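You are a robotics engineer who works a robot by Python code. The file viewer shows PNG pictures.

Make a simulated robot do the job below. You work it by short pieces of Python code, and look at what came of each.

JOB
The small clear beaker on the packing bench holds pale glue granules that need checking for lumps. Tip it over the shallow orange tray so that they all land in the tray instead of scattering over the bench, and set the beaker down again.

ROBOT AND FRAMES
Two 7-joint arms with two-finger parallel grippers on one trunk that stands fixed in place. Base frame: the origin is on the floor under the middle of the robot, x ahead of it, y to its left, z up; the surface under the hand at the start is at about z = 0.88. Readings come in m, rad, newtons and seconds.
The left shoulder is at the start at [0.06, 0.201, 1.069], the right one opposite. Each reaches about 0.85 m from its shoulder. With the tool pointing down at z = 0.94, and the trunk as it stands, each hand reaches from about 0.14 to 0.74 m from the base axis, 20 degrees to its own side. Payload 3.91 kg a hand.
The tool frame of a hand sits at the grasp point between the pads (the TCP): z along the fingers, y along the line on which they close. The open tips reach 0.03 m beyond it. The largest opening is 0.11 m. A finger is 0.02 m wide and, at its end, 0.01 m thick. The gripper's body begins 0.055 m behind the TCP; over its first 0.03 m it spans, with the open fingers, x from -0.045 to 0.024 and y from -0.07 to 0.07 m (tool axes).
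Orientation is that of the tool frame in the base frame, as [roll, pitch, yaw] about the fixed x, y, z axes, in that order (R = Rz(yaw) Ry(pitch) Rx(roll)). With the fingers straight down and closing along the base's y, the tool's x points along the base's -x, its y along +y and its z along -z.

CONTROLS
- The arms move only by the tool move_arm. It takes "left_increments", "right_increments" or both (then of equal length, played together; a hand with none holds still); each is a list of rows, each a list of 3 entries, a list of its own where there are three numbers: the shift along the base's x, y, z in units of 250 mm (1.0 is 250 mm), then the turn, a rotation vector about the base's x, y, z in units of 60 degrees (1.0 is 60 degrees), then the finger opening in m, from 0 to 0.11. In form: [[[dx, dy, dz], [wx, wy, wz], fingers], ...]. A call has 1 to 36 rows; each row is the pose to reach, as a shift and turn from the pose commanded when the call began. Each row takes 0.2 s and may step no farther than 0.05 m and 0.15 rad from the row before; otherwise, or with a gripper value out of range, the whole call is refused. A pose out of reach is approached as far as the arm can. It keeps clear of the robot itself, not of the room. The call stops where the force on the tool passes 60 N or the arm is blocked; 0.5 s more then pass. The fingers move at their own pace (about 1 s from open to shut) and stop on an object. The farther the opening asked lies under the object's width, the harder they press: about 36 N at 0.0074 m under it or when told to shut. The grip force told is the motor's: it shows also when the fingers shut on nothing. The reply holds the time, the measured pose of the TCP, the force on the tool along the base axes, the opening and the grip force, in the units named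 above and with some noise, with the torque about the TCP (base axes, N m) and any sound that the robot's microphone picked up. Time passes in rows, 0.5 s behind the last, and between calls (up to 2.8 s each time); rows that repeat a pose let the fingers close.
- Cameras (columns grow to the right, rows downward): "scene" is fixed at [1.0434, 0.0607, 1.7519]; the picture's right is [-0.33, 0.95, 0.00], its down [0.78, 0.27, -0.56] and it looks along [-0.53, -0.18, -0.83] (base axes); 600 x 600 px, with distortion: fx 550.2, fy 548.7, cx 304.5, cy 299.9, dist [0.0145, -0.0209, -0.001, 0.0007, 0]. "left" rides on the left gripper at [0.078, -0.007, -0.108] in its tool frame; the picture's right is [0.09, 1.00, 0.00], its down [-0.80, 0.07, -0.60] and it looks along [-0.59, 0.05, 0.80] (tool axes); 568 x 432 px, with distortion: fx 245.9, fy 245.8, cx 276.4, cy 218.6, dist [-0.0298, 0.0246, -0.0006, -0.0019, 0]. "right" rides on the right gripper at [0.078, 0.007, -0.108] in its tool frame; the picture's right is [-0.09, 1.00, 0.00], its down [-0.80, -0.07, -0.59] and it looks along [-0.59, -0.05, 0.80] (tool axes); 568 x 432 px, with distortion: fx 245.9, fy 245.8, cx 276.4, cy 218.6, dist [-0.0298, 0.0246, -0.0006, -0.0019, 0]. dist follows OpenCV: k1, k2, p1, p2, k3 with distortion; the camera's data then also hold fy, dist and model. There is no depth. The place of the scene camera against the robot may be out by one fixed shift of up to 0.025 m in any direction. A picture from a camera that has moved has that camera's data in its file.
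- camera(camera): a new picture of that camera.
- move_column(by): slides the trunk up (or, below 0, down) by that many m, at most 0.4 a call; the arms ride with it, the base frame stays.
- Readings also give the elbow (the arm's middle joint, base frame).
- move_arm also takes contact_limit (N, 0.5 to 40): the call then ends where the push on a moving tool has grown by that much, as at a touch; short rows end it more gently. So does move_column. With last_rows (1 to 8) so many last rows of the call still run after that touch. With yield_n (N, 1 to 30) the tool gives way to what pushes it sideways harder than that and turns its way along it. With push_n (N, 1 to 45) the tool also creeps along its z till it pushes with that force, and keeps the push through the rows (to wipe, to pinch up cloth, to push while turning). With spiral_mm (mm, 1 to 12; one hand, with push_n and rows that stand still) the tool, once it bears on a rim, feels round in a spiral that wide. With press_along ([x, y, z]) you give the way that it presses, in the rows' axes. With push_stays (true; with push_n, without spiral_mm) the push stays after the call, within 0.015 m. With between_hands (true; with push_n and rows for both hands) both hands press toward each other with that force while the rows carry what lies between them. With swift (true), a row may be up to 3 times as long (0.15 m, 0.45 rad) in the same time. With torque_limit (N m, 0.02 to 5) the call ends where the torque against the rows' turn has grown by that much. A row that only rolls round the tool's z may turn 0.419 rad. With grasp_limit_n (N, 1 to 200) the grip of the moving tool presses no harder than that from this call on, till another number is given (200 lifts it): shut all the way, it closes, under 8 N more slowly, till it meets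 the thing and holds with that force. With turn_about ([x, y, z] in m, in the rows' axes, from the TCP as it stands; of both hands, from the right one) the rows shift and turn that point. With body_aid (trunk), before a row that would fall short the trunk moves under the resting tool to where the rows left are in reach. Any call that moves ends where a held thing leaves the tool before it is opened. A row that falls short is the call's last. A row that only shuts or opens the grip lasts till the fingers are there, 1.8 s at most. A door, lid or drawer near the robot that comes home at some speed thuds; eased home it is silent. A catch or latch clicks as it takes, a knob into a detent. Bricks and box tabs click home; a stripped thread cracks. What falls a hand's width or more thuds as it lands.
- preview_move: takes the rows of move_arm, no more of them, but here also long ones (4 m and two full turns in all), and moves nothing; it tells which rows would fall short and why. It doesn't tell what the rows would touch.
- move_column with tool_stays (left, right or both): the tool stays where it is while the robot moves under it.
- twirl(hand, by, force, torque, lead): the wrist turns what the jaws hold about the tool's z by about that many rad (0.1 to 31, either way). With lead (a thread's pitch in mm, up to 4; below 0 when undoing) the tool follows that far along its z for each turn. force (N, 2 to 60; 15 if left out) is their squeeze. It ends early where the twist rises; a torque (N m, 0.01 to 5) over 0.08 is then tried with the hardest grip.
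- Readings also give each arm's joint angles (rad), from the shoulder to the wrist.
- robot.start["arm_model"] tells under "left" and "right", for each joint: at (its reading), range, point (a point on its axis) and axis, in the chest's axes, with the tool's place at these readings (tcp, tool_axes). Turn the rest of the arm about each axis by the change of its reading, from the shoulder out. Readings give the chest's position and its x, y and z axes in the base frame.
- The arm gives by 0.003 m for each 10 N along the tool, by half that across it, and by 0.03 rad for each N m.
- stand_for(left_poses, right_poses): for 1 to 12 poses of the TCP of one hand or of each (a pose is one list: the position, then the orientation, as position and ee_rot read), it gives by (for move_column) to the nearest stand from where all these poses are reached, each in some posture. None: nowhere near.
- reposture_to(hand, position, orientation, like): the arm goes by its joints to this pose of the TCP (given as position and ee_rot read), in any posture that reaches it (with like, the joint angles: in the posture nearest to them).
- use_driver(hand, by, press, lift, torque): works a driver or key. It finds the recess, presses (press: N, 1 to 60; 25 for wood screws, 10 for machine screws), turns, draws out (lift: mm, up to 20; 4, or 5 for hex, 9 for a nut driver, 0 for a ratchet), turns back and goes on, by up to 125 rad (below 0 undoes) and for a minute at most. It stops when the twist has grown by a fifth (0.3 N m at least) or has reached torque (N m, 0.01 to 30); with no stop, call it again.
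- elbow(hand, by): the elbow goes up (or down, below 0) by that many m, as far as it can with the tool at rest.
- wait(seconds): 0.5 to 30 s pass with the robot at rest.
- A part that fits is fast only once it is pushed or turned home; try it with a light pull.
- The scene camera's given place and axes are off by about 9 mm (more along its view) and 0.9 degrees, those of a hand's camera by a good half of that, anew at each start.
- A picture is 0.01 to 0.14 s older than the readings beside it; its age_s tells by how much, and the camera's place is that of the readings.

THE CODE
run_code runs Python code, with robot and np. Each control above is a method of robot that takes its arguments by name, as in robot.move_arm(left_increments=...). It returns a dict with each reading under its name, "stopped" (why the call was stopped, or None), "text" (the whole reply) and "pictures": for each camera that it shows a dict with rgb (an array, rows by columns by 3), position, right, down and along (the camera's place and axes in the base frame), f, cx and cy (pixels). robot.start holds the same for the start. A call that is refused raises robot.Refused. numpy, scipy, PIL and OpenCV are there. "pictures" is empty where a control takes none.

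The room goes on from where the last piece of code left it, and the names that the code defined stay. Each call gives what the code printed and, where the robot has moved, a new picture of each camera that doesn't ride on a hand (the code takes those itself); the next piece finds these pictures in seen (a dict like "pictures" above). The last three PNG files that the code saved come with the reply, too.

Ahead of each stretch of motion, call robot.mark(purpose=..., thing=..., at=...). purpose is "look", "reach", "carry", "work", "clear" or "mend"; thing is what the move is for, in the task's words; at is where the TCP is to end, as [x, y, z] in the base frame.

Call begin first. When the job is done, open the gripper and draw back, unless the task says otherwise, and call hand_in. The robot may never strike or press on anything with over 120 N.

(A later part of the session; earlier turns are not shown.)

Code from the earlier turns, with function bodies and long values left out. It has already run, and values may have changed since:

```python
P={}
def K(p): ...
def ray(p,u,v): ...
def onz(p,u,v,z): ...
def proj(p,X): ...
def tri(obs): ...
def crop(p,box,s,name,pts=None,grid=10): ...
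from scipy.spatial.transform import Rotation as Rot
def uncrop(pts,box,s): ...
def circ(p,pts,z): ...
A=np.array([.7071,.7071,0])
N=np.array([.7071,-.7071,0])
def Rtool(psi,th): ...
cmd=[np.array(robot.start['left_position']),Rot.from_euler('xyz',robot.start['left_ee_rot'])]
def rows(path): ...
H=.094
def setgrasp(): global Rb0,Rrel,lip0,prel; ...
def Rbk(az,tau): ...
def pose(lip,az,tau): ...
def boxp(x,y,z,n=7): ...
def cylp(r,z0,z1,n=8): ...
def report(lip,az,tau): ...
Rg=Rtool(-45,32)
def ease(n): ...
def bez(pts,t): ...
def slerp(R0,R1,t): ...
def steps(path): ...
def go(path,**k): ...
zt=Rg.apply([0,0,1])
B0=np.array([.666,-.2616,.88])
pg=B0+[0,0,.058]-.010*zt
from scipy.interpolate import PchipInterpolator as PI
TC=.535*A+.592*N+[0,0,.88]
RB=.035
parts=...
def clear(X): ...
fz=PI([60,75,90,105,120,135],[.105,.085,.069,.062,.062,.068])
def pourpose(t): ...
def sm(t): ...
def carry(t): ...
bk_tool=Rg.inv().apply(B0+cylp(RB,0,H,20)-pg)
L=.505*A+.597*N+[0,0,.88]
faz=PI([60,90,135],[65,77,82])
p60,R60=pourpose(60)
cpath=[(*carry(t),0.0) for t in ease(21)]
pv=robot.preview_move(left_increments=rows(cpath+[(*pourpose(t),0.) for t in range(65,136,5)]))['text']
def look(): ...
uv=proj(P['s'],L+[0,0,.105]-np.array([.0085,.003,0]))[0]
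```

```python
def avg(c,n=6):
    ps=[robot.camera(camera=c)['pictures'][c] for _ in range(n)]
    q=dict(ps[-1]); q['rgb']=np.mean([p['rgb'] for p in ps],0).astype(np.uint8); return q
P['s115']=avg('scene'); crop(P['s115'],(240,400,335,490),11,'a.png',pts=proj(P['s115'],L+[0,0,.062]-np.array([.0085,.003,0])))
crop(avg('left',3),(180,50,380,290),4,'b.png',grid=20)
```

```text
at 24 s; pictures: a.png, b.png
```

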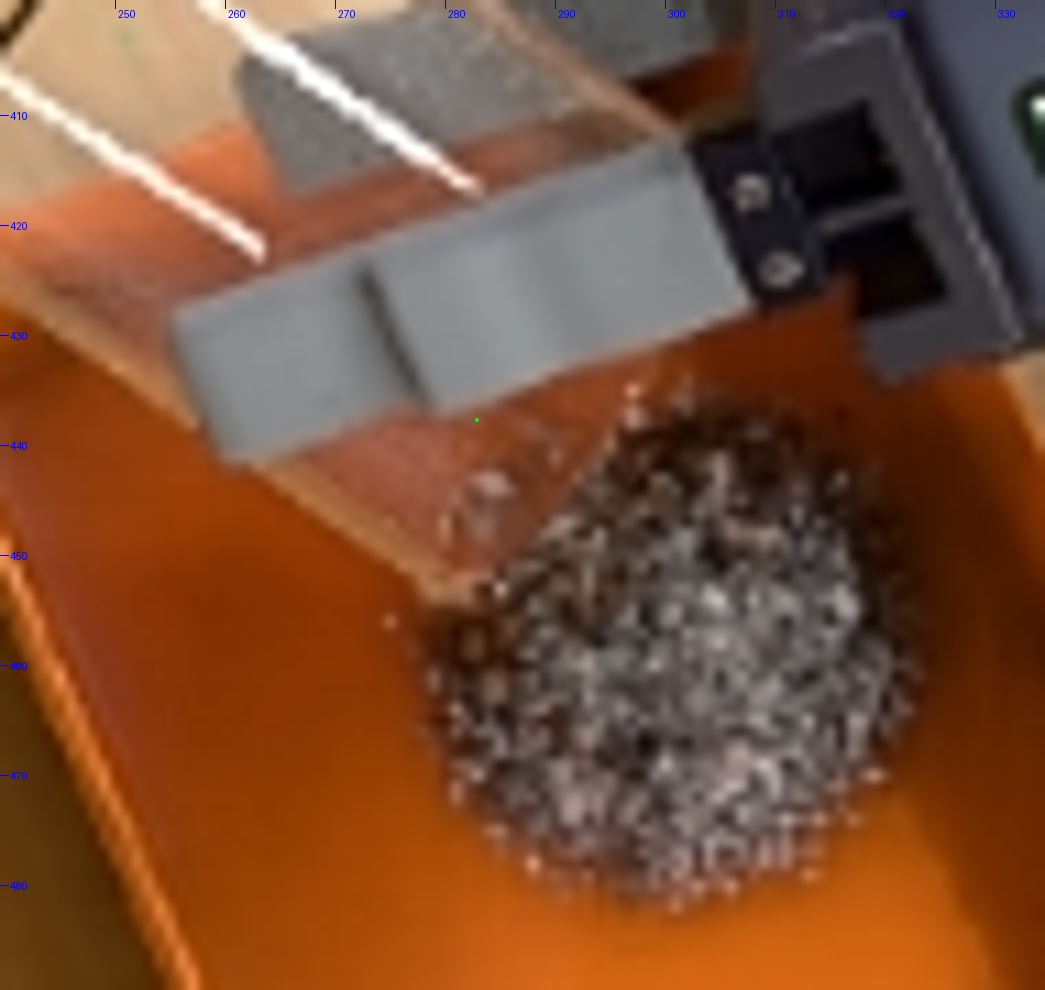

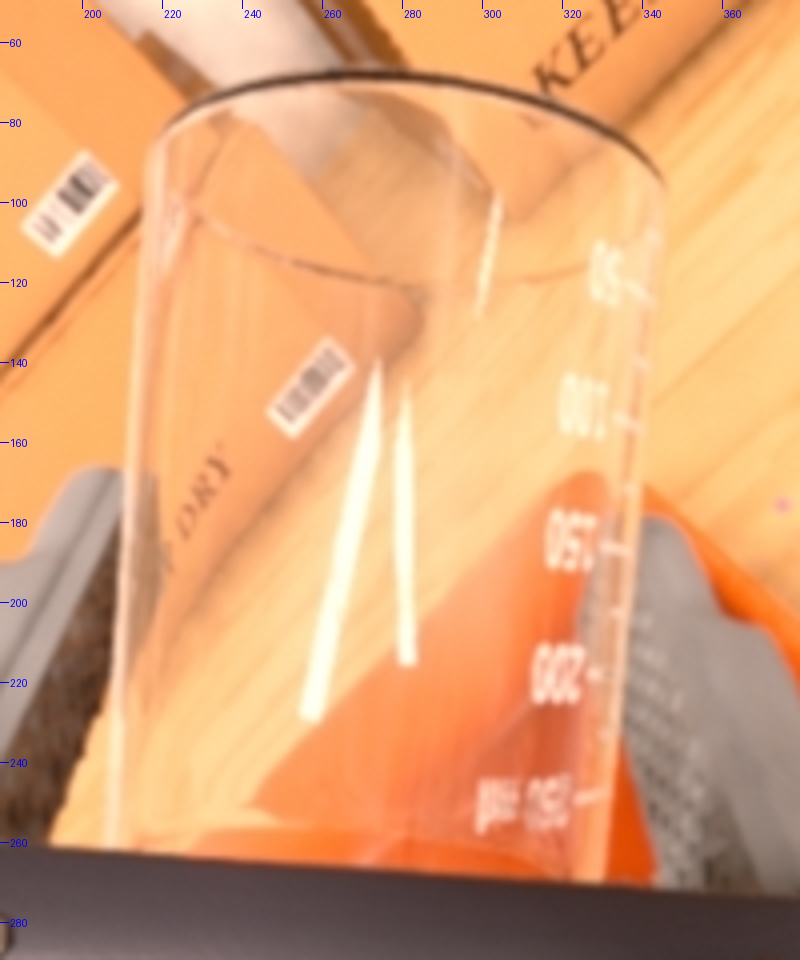

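```python
path=[(*pourpose(115+14*t),0.) for t in ease(6)]
robot.mark(purpose='work',thing='glue granules into the shallow orange tray',at=path[-1][0].tolist())
r=go(path)
P['s129']=avg('scene',4); crop(P['s129'],(195,370,385,550),6,'a.png'); crop(avg('left',2),(0,0,568,432),2,'b.png',grid=40)
# way back: one flowing path
dense=[pourpose(t) for t in np.linspace(129,60,140)]+[carry(t) for t in np.linspace(1,.025,200)[1:]]
Pp=np.array([d[0] for d in dense]); Rv=np.array([(d[1]*R60.inv()).as_rotvec() for d in dense])
ds=[np.hypot(np.linalg.norm(b[0]-a[0])/.022,(b[1]*a[1].inv()).magnitude()/.13) for a,b in zip(dense,dense[1:])]
s=np.r_[0,np.cumsum(ds)]; n=32
v=np.minimum(1,np.minimum((np.arange(n)+.5)/3,(n-np.arange(n)-.5)/6)); sk=np.r_[0,np.cumsum(v)]/v.sum()*s[-1]
Q=np.stack([np.interp(sk,s,c) for c in np.hstack([Pp,Rv]).T],1)
for _ in range(2): Q[1:-1]=.25*Q[:-2]+.5*Q[1:-1]+.25*Q[2:]
back=[(q[:3],Rot.from_rotvec(q[3:])*R60,0.) for q in Q[1:]]
print(steps(back),back[-1][0]-pg)
print([round(min(clear(p+R.apply(v)) for v in [*parts.values(),bk_tool]),3).item() for p,R,_ in back])
print(robot.preview_move(left_increments=rows(back))['text'])
```

```text
time: 25.3
left_position: [0.7725, -0.0578, 0.9972]
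left_ee_rot: [-1.765, -0.948, -2.44]
left_ft_force: [0.1, 0.1, -1.0]
left_wrist_torque: [0.0, 0.02, -0.02]
left_width: 0.0687
left_gripper_force: 17.2
left_joint angles: [0.143, 1.473, 0.855, 0.689, 0.429, 0.545, 0.757]
left_elbow: [0.3959, 0.2587, 1.0846]
left joints allow a turn about the tool's z of: [4.363, -2.443]
trunk travel left (down, up): [-0.513, 0.077]
chest position: [0.003, -0.0003, 1.0682]
chest axes: [[1.0, 0.0, -0.0024], [0.0, 1.0, 0.0004], [0.0024, -0.0004, 1.0]]
err [-0.001   0.0028 -0.0007] [ 0.0013  0.0077 -0.0011]
(np.float64(0.013155883200644989), 0.11546596414129293) [0.0001 0.0002 0.0062]
[0.014, 0.015, 0.016, 0.018, 0.021, 0.019, 0.017, 0.016, 0.017, 0.019, 0.02, 0.021, 0.023, 0.026, 0.031, 0.036, 0.04, 0.045, 0.05, 0.056, 0.063, 0.062, 0.06, 0.057, 0.052, 0.047, 0.039, 0.031, 0.022, 0.014, 0.009, 0.006]
every row is in reach
at 25 s; pictures: scene, a.png, b.png
```

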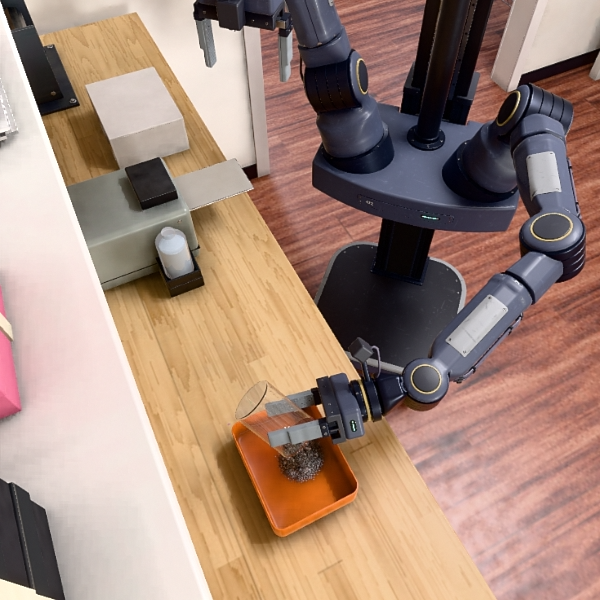

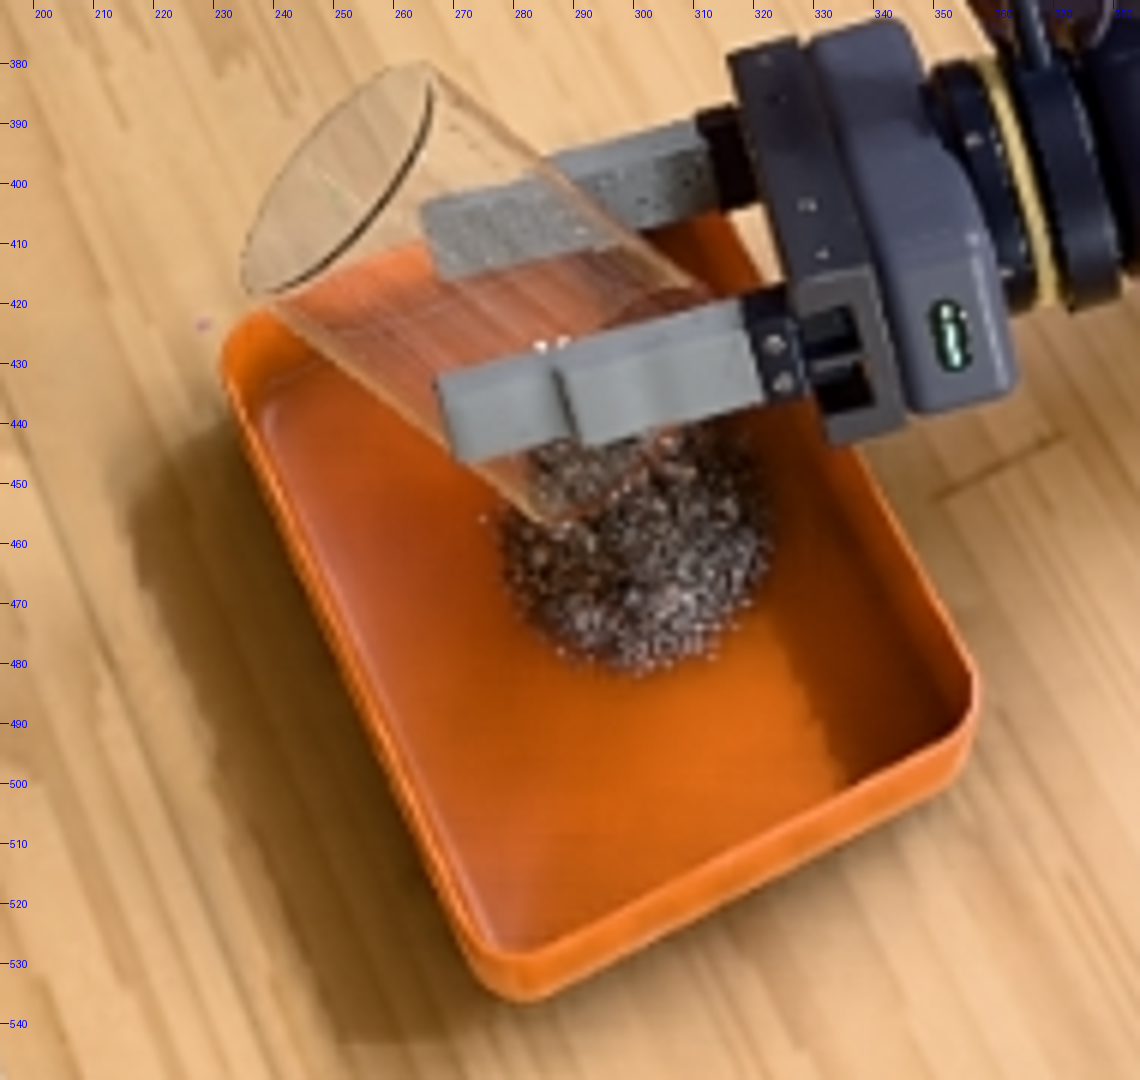

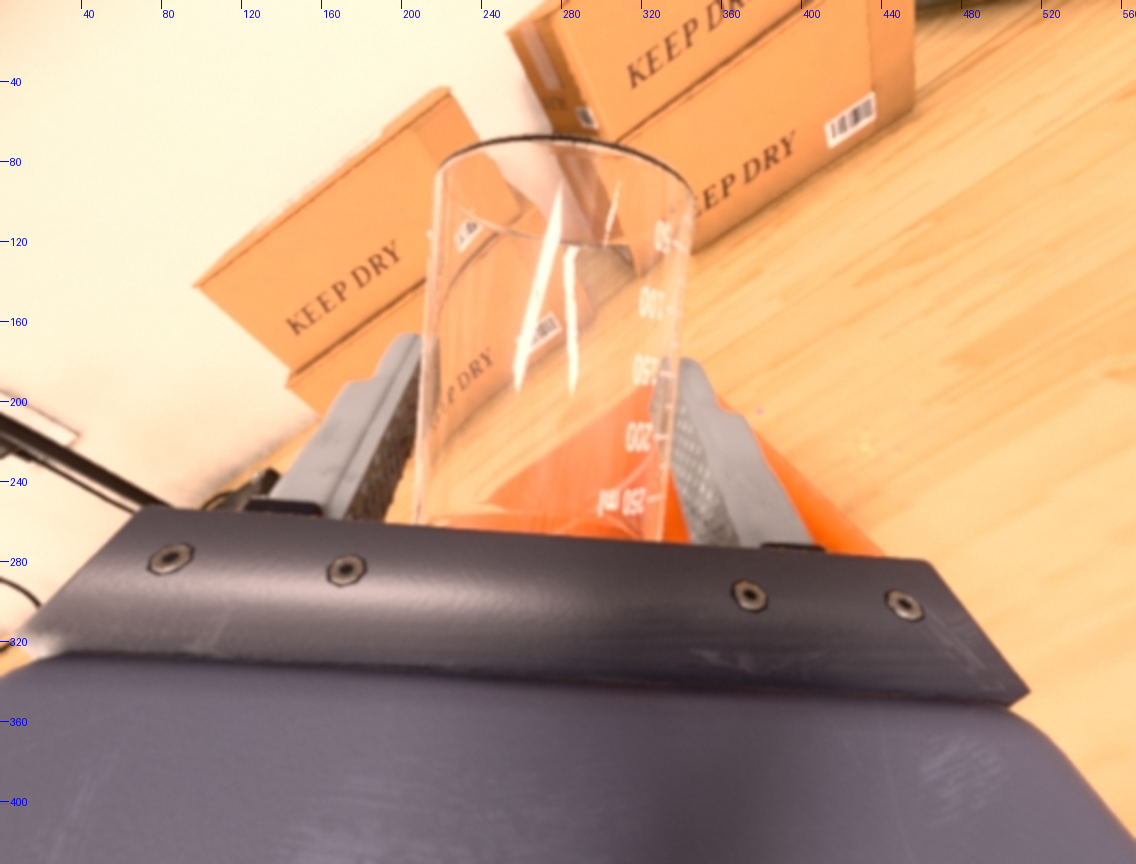

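```python
robot.mark(purpose='carry',thing='small clear beaker',at=pg.tolist())
r=go(back)
if r['stopped'] is None:
    r=go([(pg+[0,0,z],Rg,0.) for z in (.004,.002,.0005,-.001,-.002)],contact_limit=4)
crop(avg('left',2),(0,0,568,432),2,'a.png',grid=40)
crop(avg('scene',2),(140,250,320,420),6,'b.png')
```

```text
time: 32.0
left_position: [0.659, -0.2522, 0.9492]
left_ee_rot: [-3.131, 1.014, 2.367]
left_ft_force: [0.5, -0.4, -0.4]
left_wrist_torque: [0.0, 0.01, 0.02]
left_width: 0.0687
left_gripper_force: 16.8
left_joint angles: [-0.543, 1.328, 0.073, 0.955, -0.616, 0.077, 0.218]
left_elbow: [0.3408, 0.0686, 1.2046]
left joints allow a turn about the tool's z of: [3.665, -4.363]
trunk travel left (down, up): [-0.513, 0.077]
chest position: [0.0027, -0.0011, 1.0678]
chest axes: [[1.0, 0.0, -0.002], [0.0, 1.0, 0.0012], [0.002, -0.0012, 1.0]]
err [-0.0011  0.0032 -0.0003] [-0.0052  0.0027  0.0018]
time: 33.4
left_position: [0.6584, -0.2541, 0.9428]
left_ee_rot: [-3.132, 1.016, 2.366]
left_ft_force: [0.3, -1.2, 1.9]
left_wrist_torque: [0.01, -0.04, -0.05]
left_width: 0.0687
left_gripper_force: 17.2
left_joint angles: [-0.545, 1.34, 0.063, 0.951, -0.614, 0.063, 0.222]
left_elbow: [0.3413, 0.0686, 1.1984]
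left joints allow a turn about the tool's z of: [3.665, -4.363]
trunk travel left (down, up): [-0.513, 0.077]
chest position: [0.0025, -0.0011, 1.0679]
chest axes: [[1.0, 0.0, -0.0019], [0.0, 1.0, 0.0012], [0.0019, -0.0012, 1.0]]
err [-0.0016  0.0015  0.0015] [-0.0062  0.0009  0.0017]
at 33 s; pictures: scene, a.png, b.png
```

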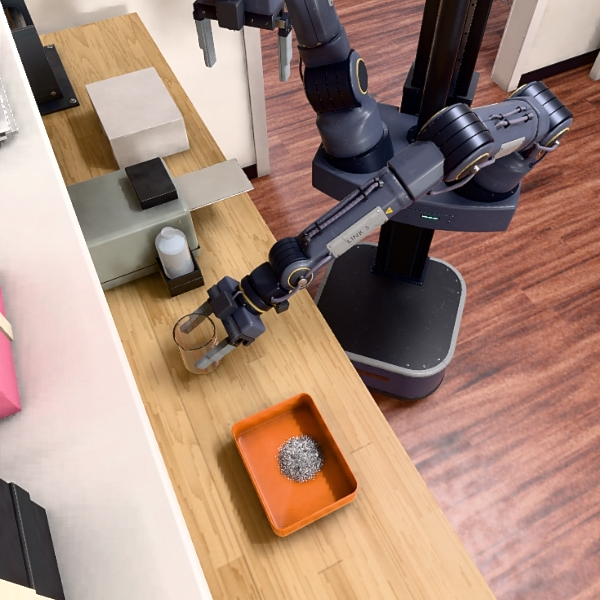

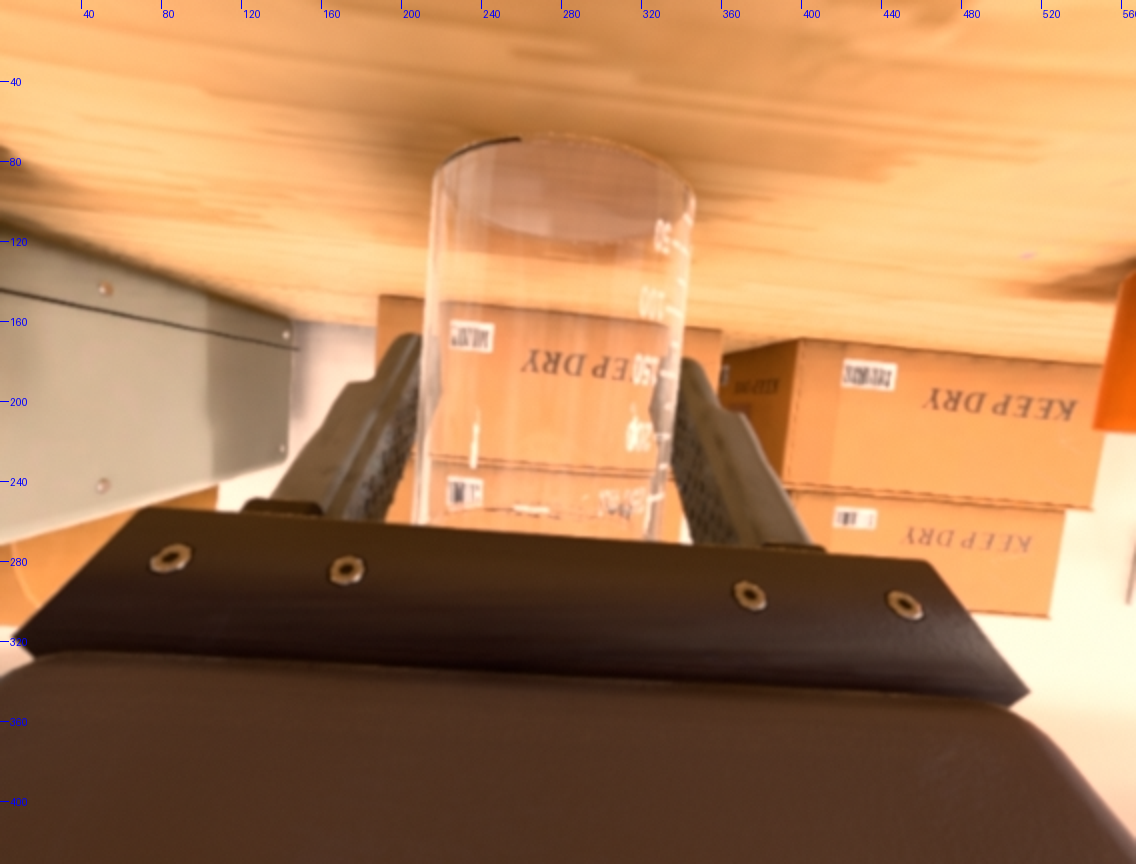

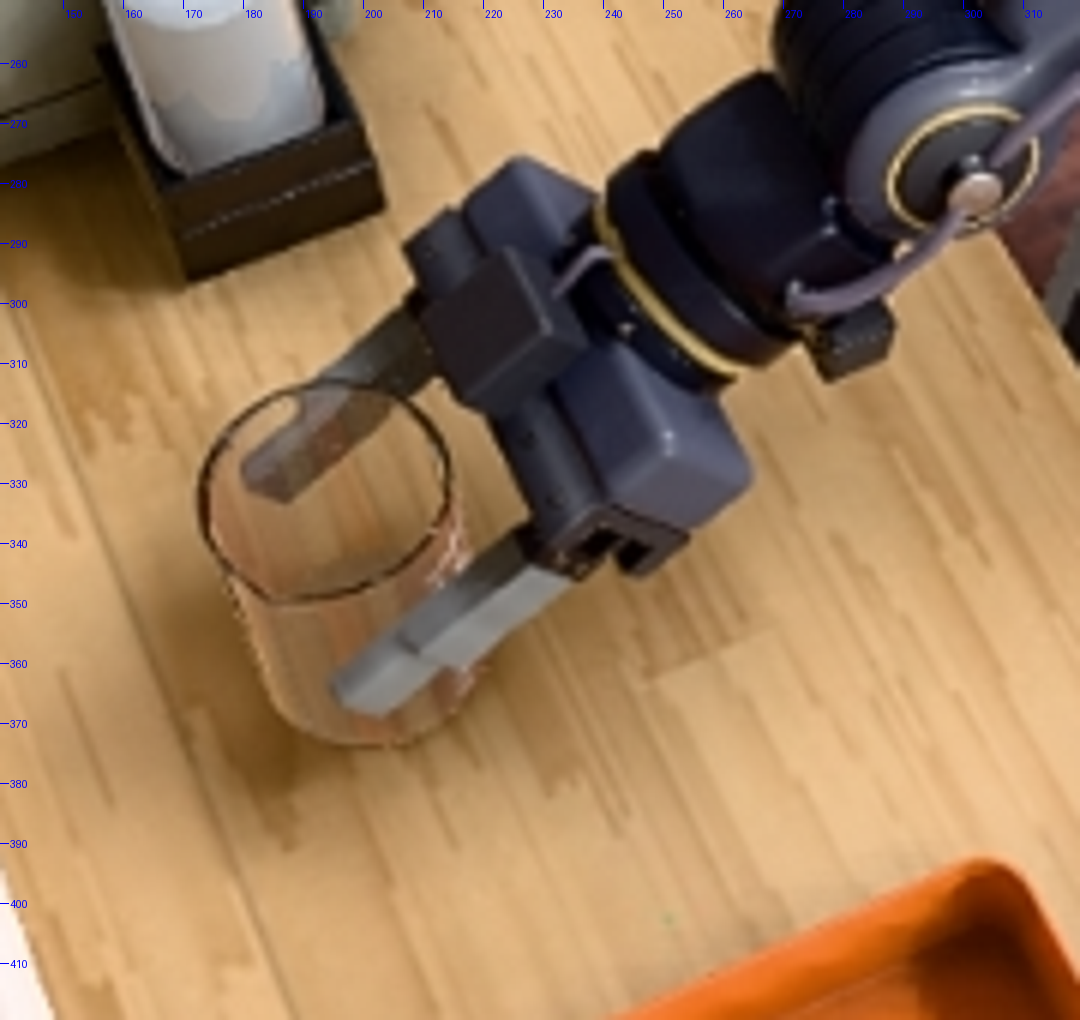

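```python
p0=cmd[0].copy(); end=p0-.16*zt+[0,0,.02]
robot.mark(purpose='clear',thing='small clear beaker',at=end.tolist())
r=go([(p0,Rg,.11)]+[(bez([p0,p0-.08*zt,end],t),Rg,.11) for t in ease(9)])
q=avg('scene',6); crop(q,(130,280,430,600),4,'a.png',grid=20)
crop(avg('left',2),(0,0,568,432),2,'b.png',grid=40)
d=dict(q); d['rgb']=np.clip(np.abs(q['rgb'].astype(int)-P['scene']['rgb'].astype(int))*4,0,255).astype(np.uint8); crop(d,(0,0,600,600),2,'c.png',grid=50)
```

```text
time: 36.5
left_position: [0.563, -0.1577, 1.0472]
left_ee_rot: [-3.134, 1.013, 2.369]
left_ft_force: [0.1, -0.4, 0.2]
left_wrist_torque: [-0.01, -0.04, 0.02]
left_width: 0.1101
left_gripper_force: 0.0
left_joint angles: [-0.654, 0.812, -0.099, 1.599, -0.541, -0.072, 0.262]
left_elbow: [0.2525, 0.1404, 1.3387]
left joints allow a turn about the tool's z of: [4.712, -5.76]
trunk travel left (down, up): [-0.513, 0.077]
chest position: [0.0019, -0.0019, 1.0683]
chest axes: [[1.0, 0.0, -0.0016], [0.0, 1.0, 0.0009], [0.0016, -0.0009, 1.0]]
err [-0.0011  0.002   0.0011] [-0.0034  0.0023  0.0064]
at 37 s; pictures: scene, a.png, b.png, c.png
```

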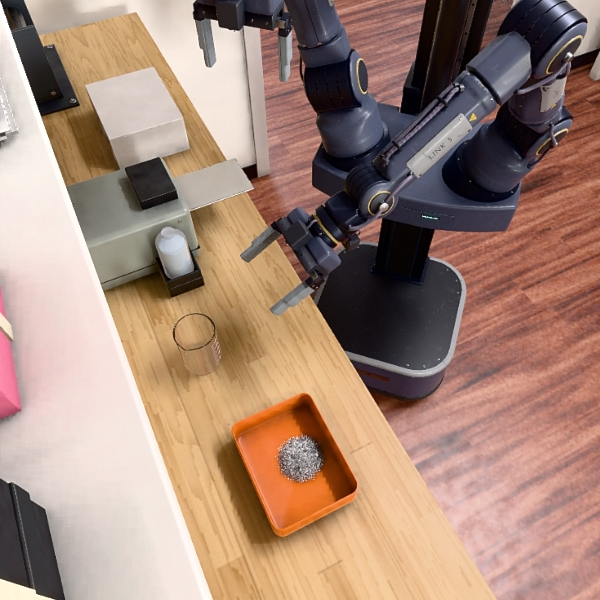

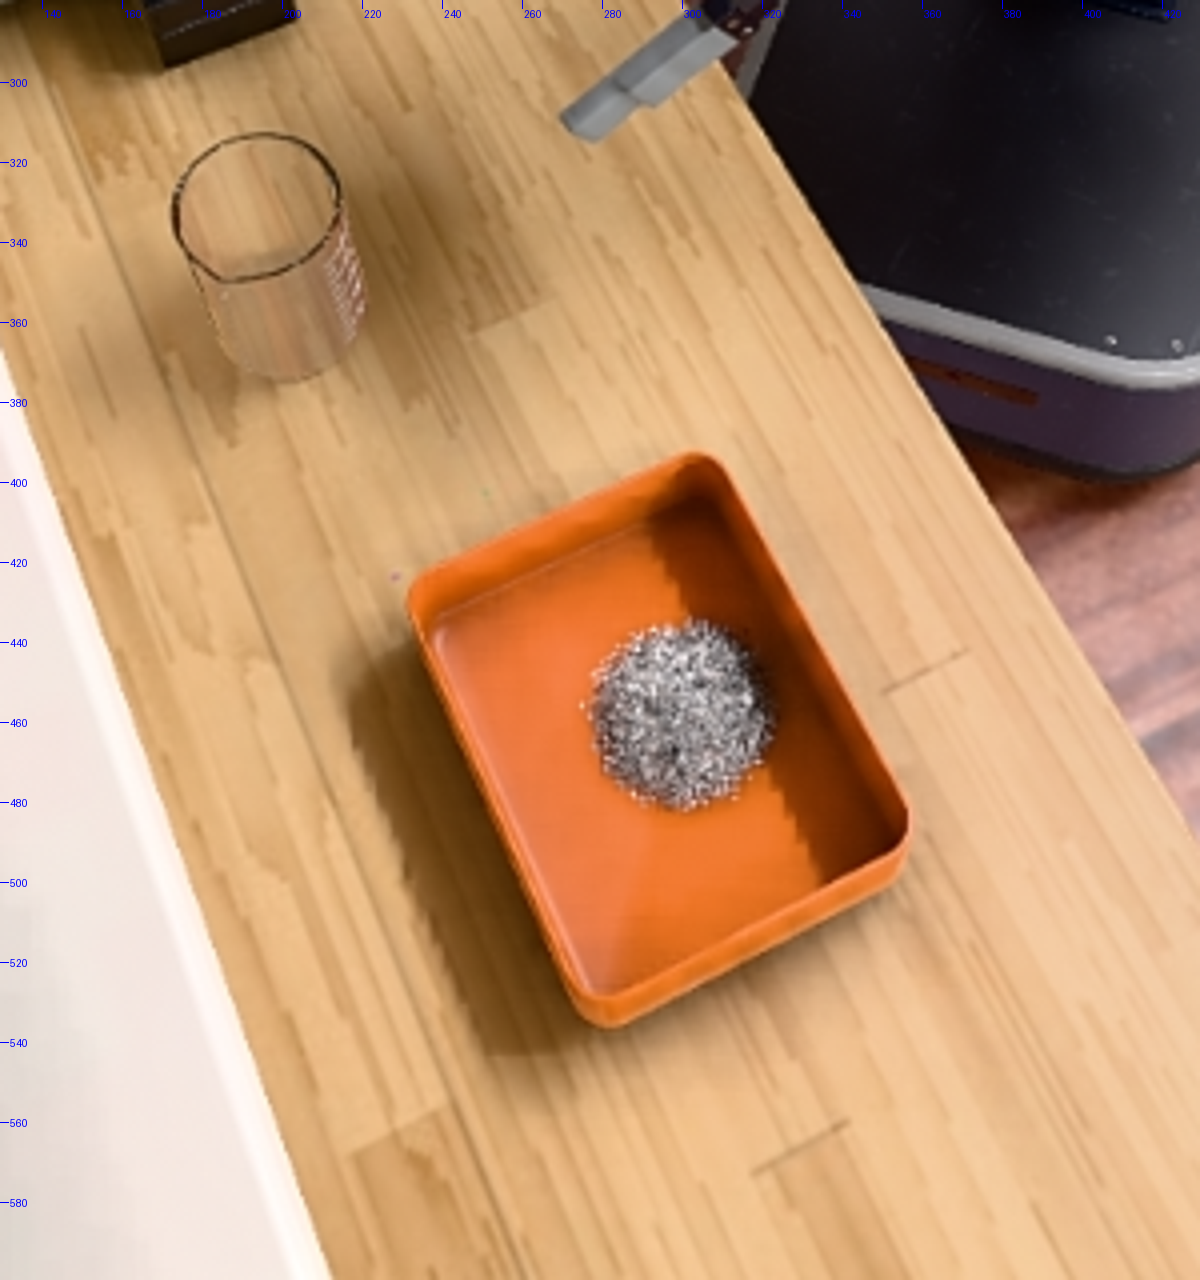

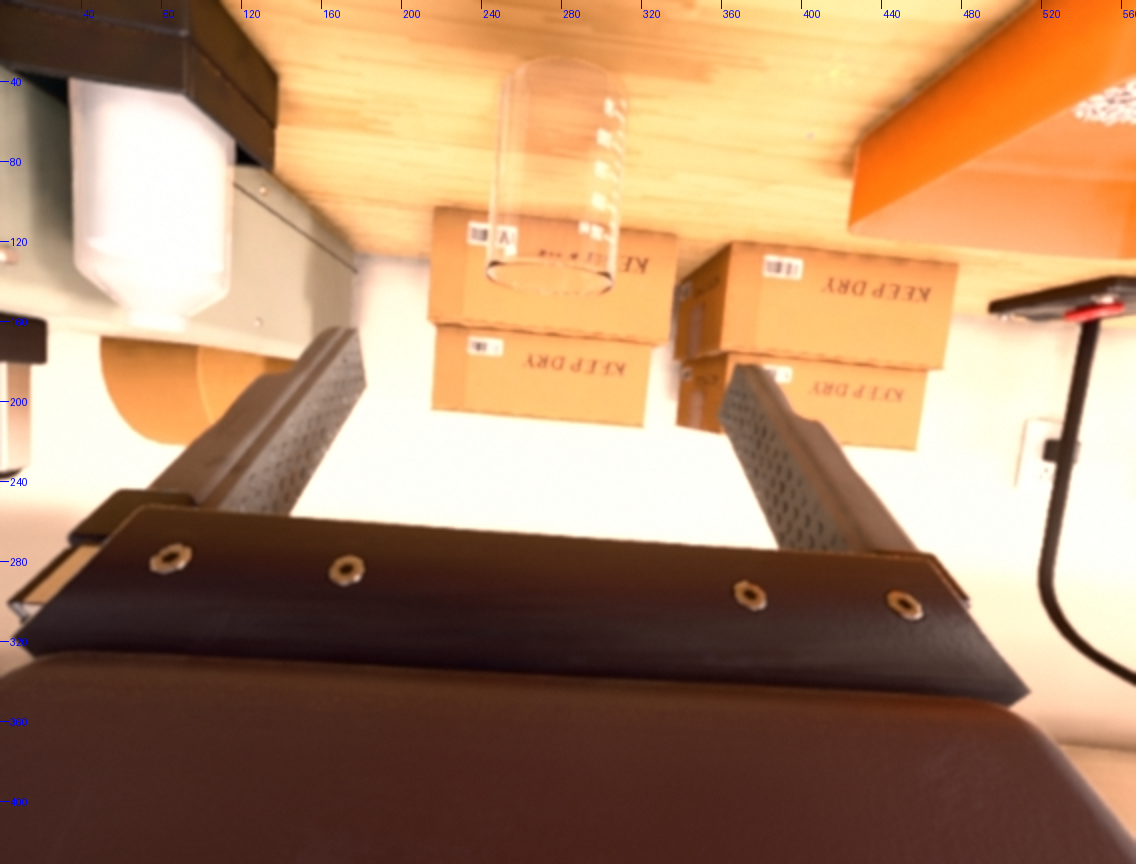

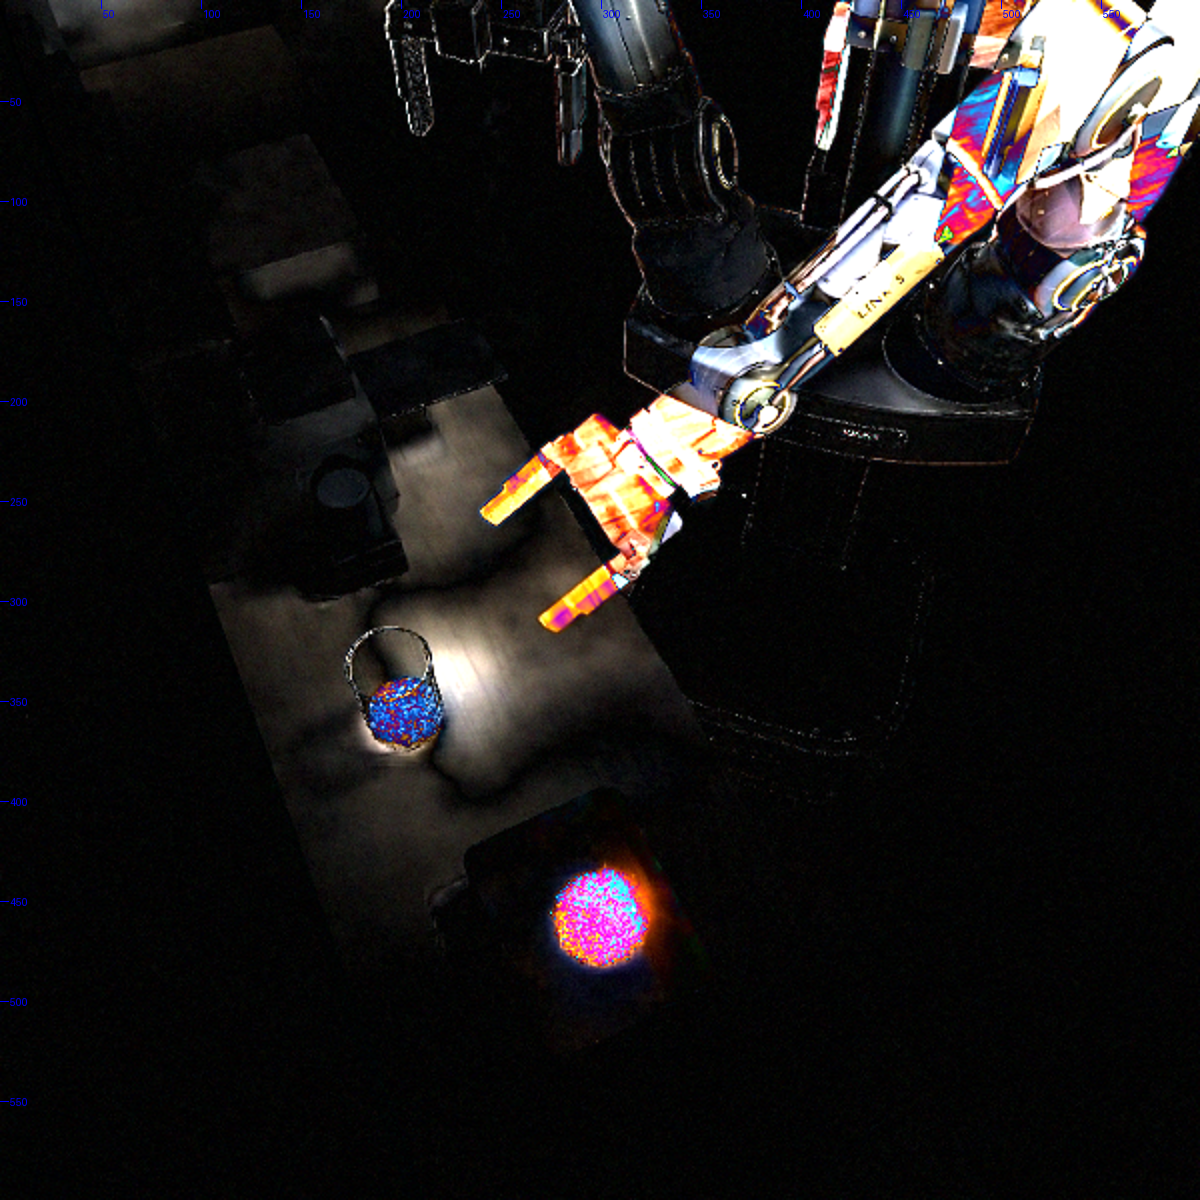

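Request:
hand_in()

```text
Handed in.
```

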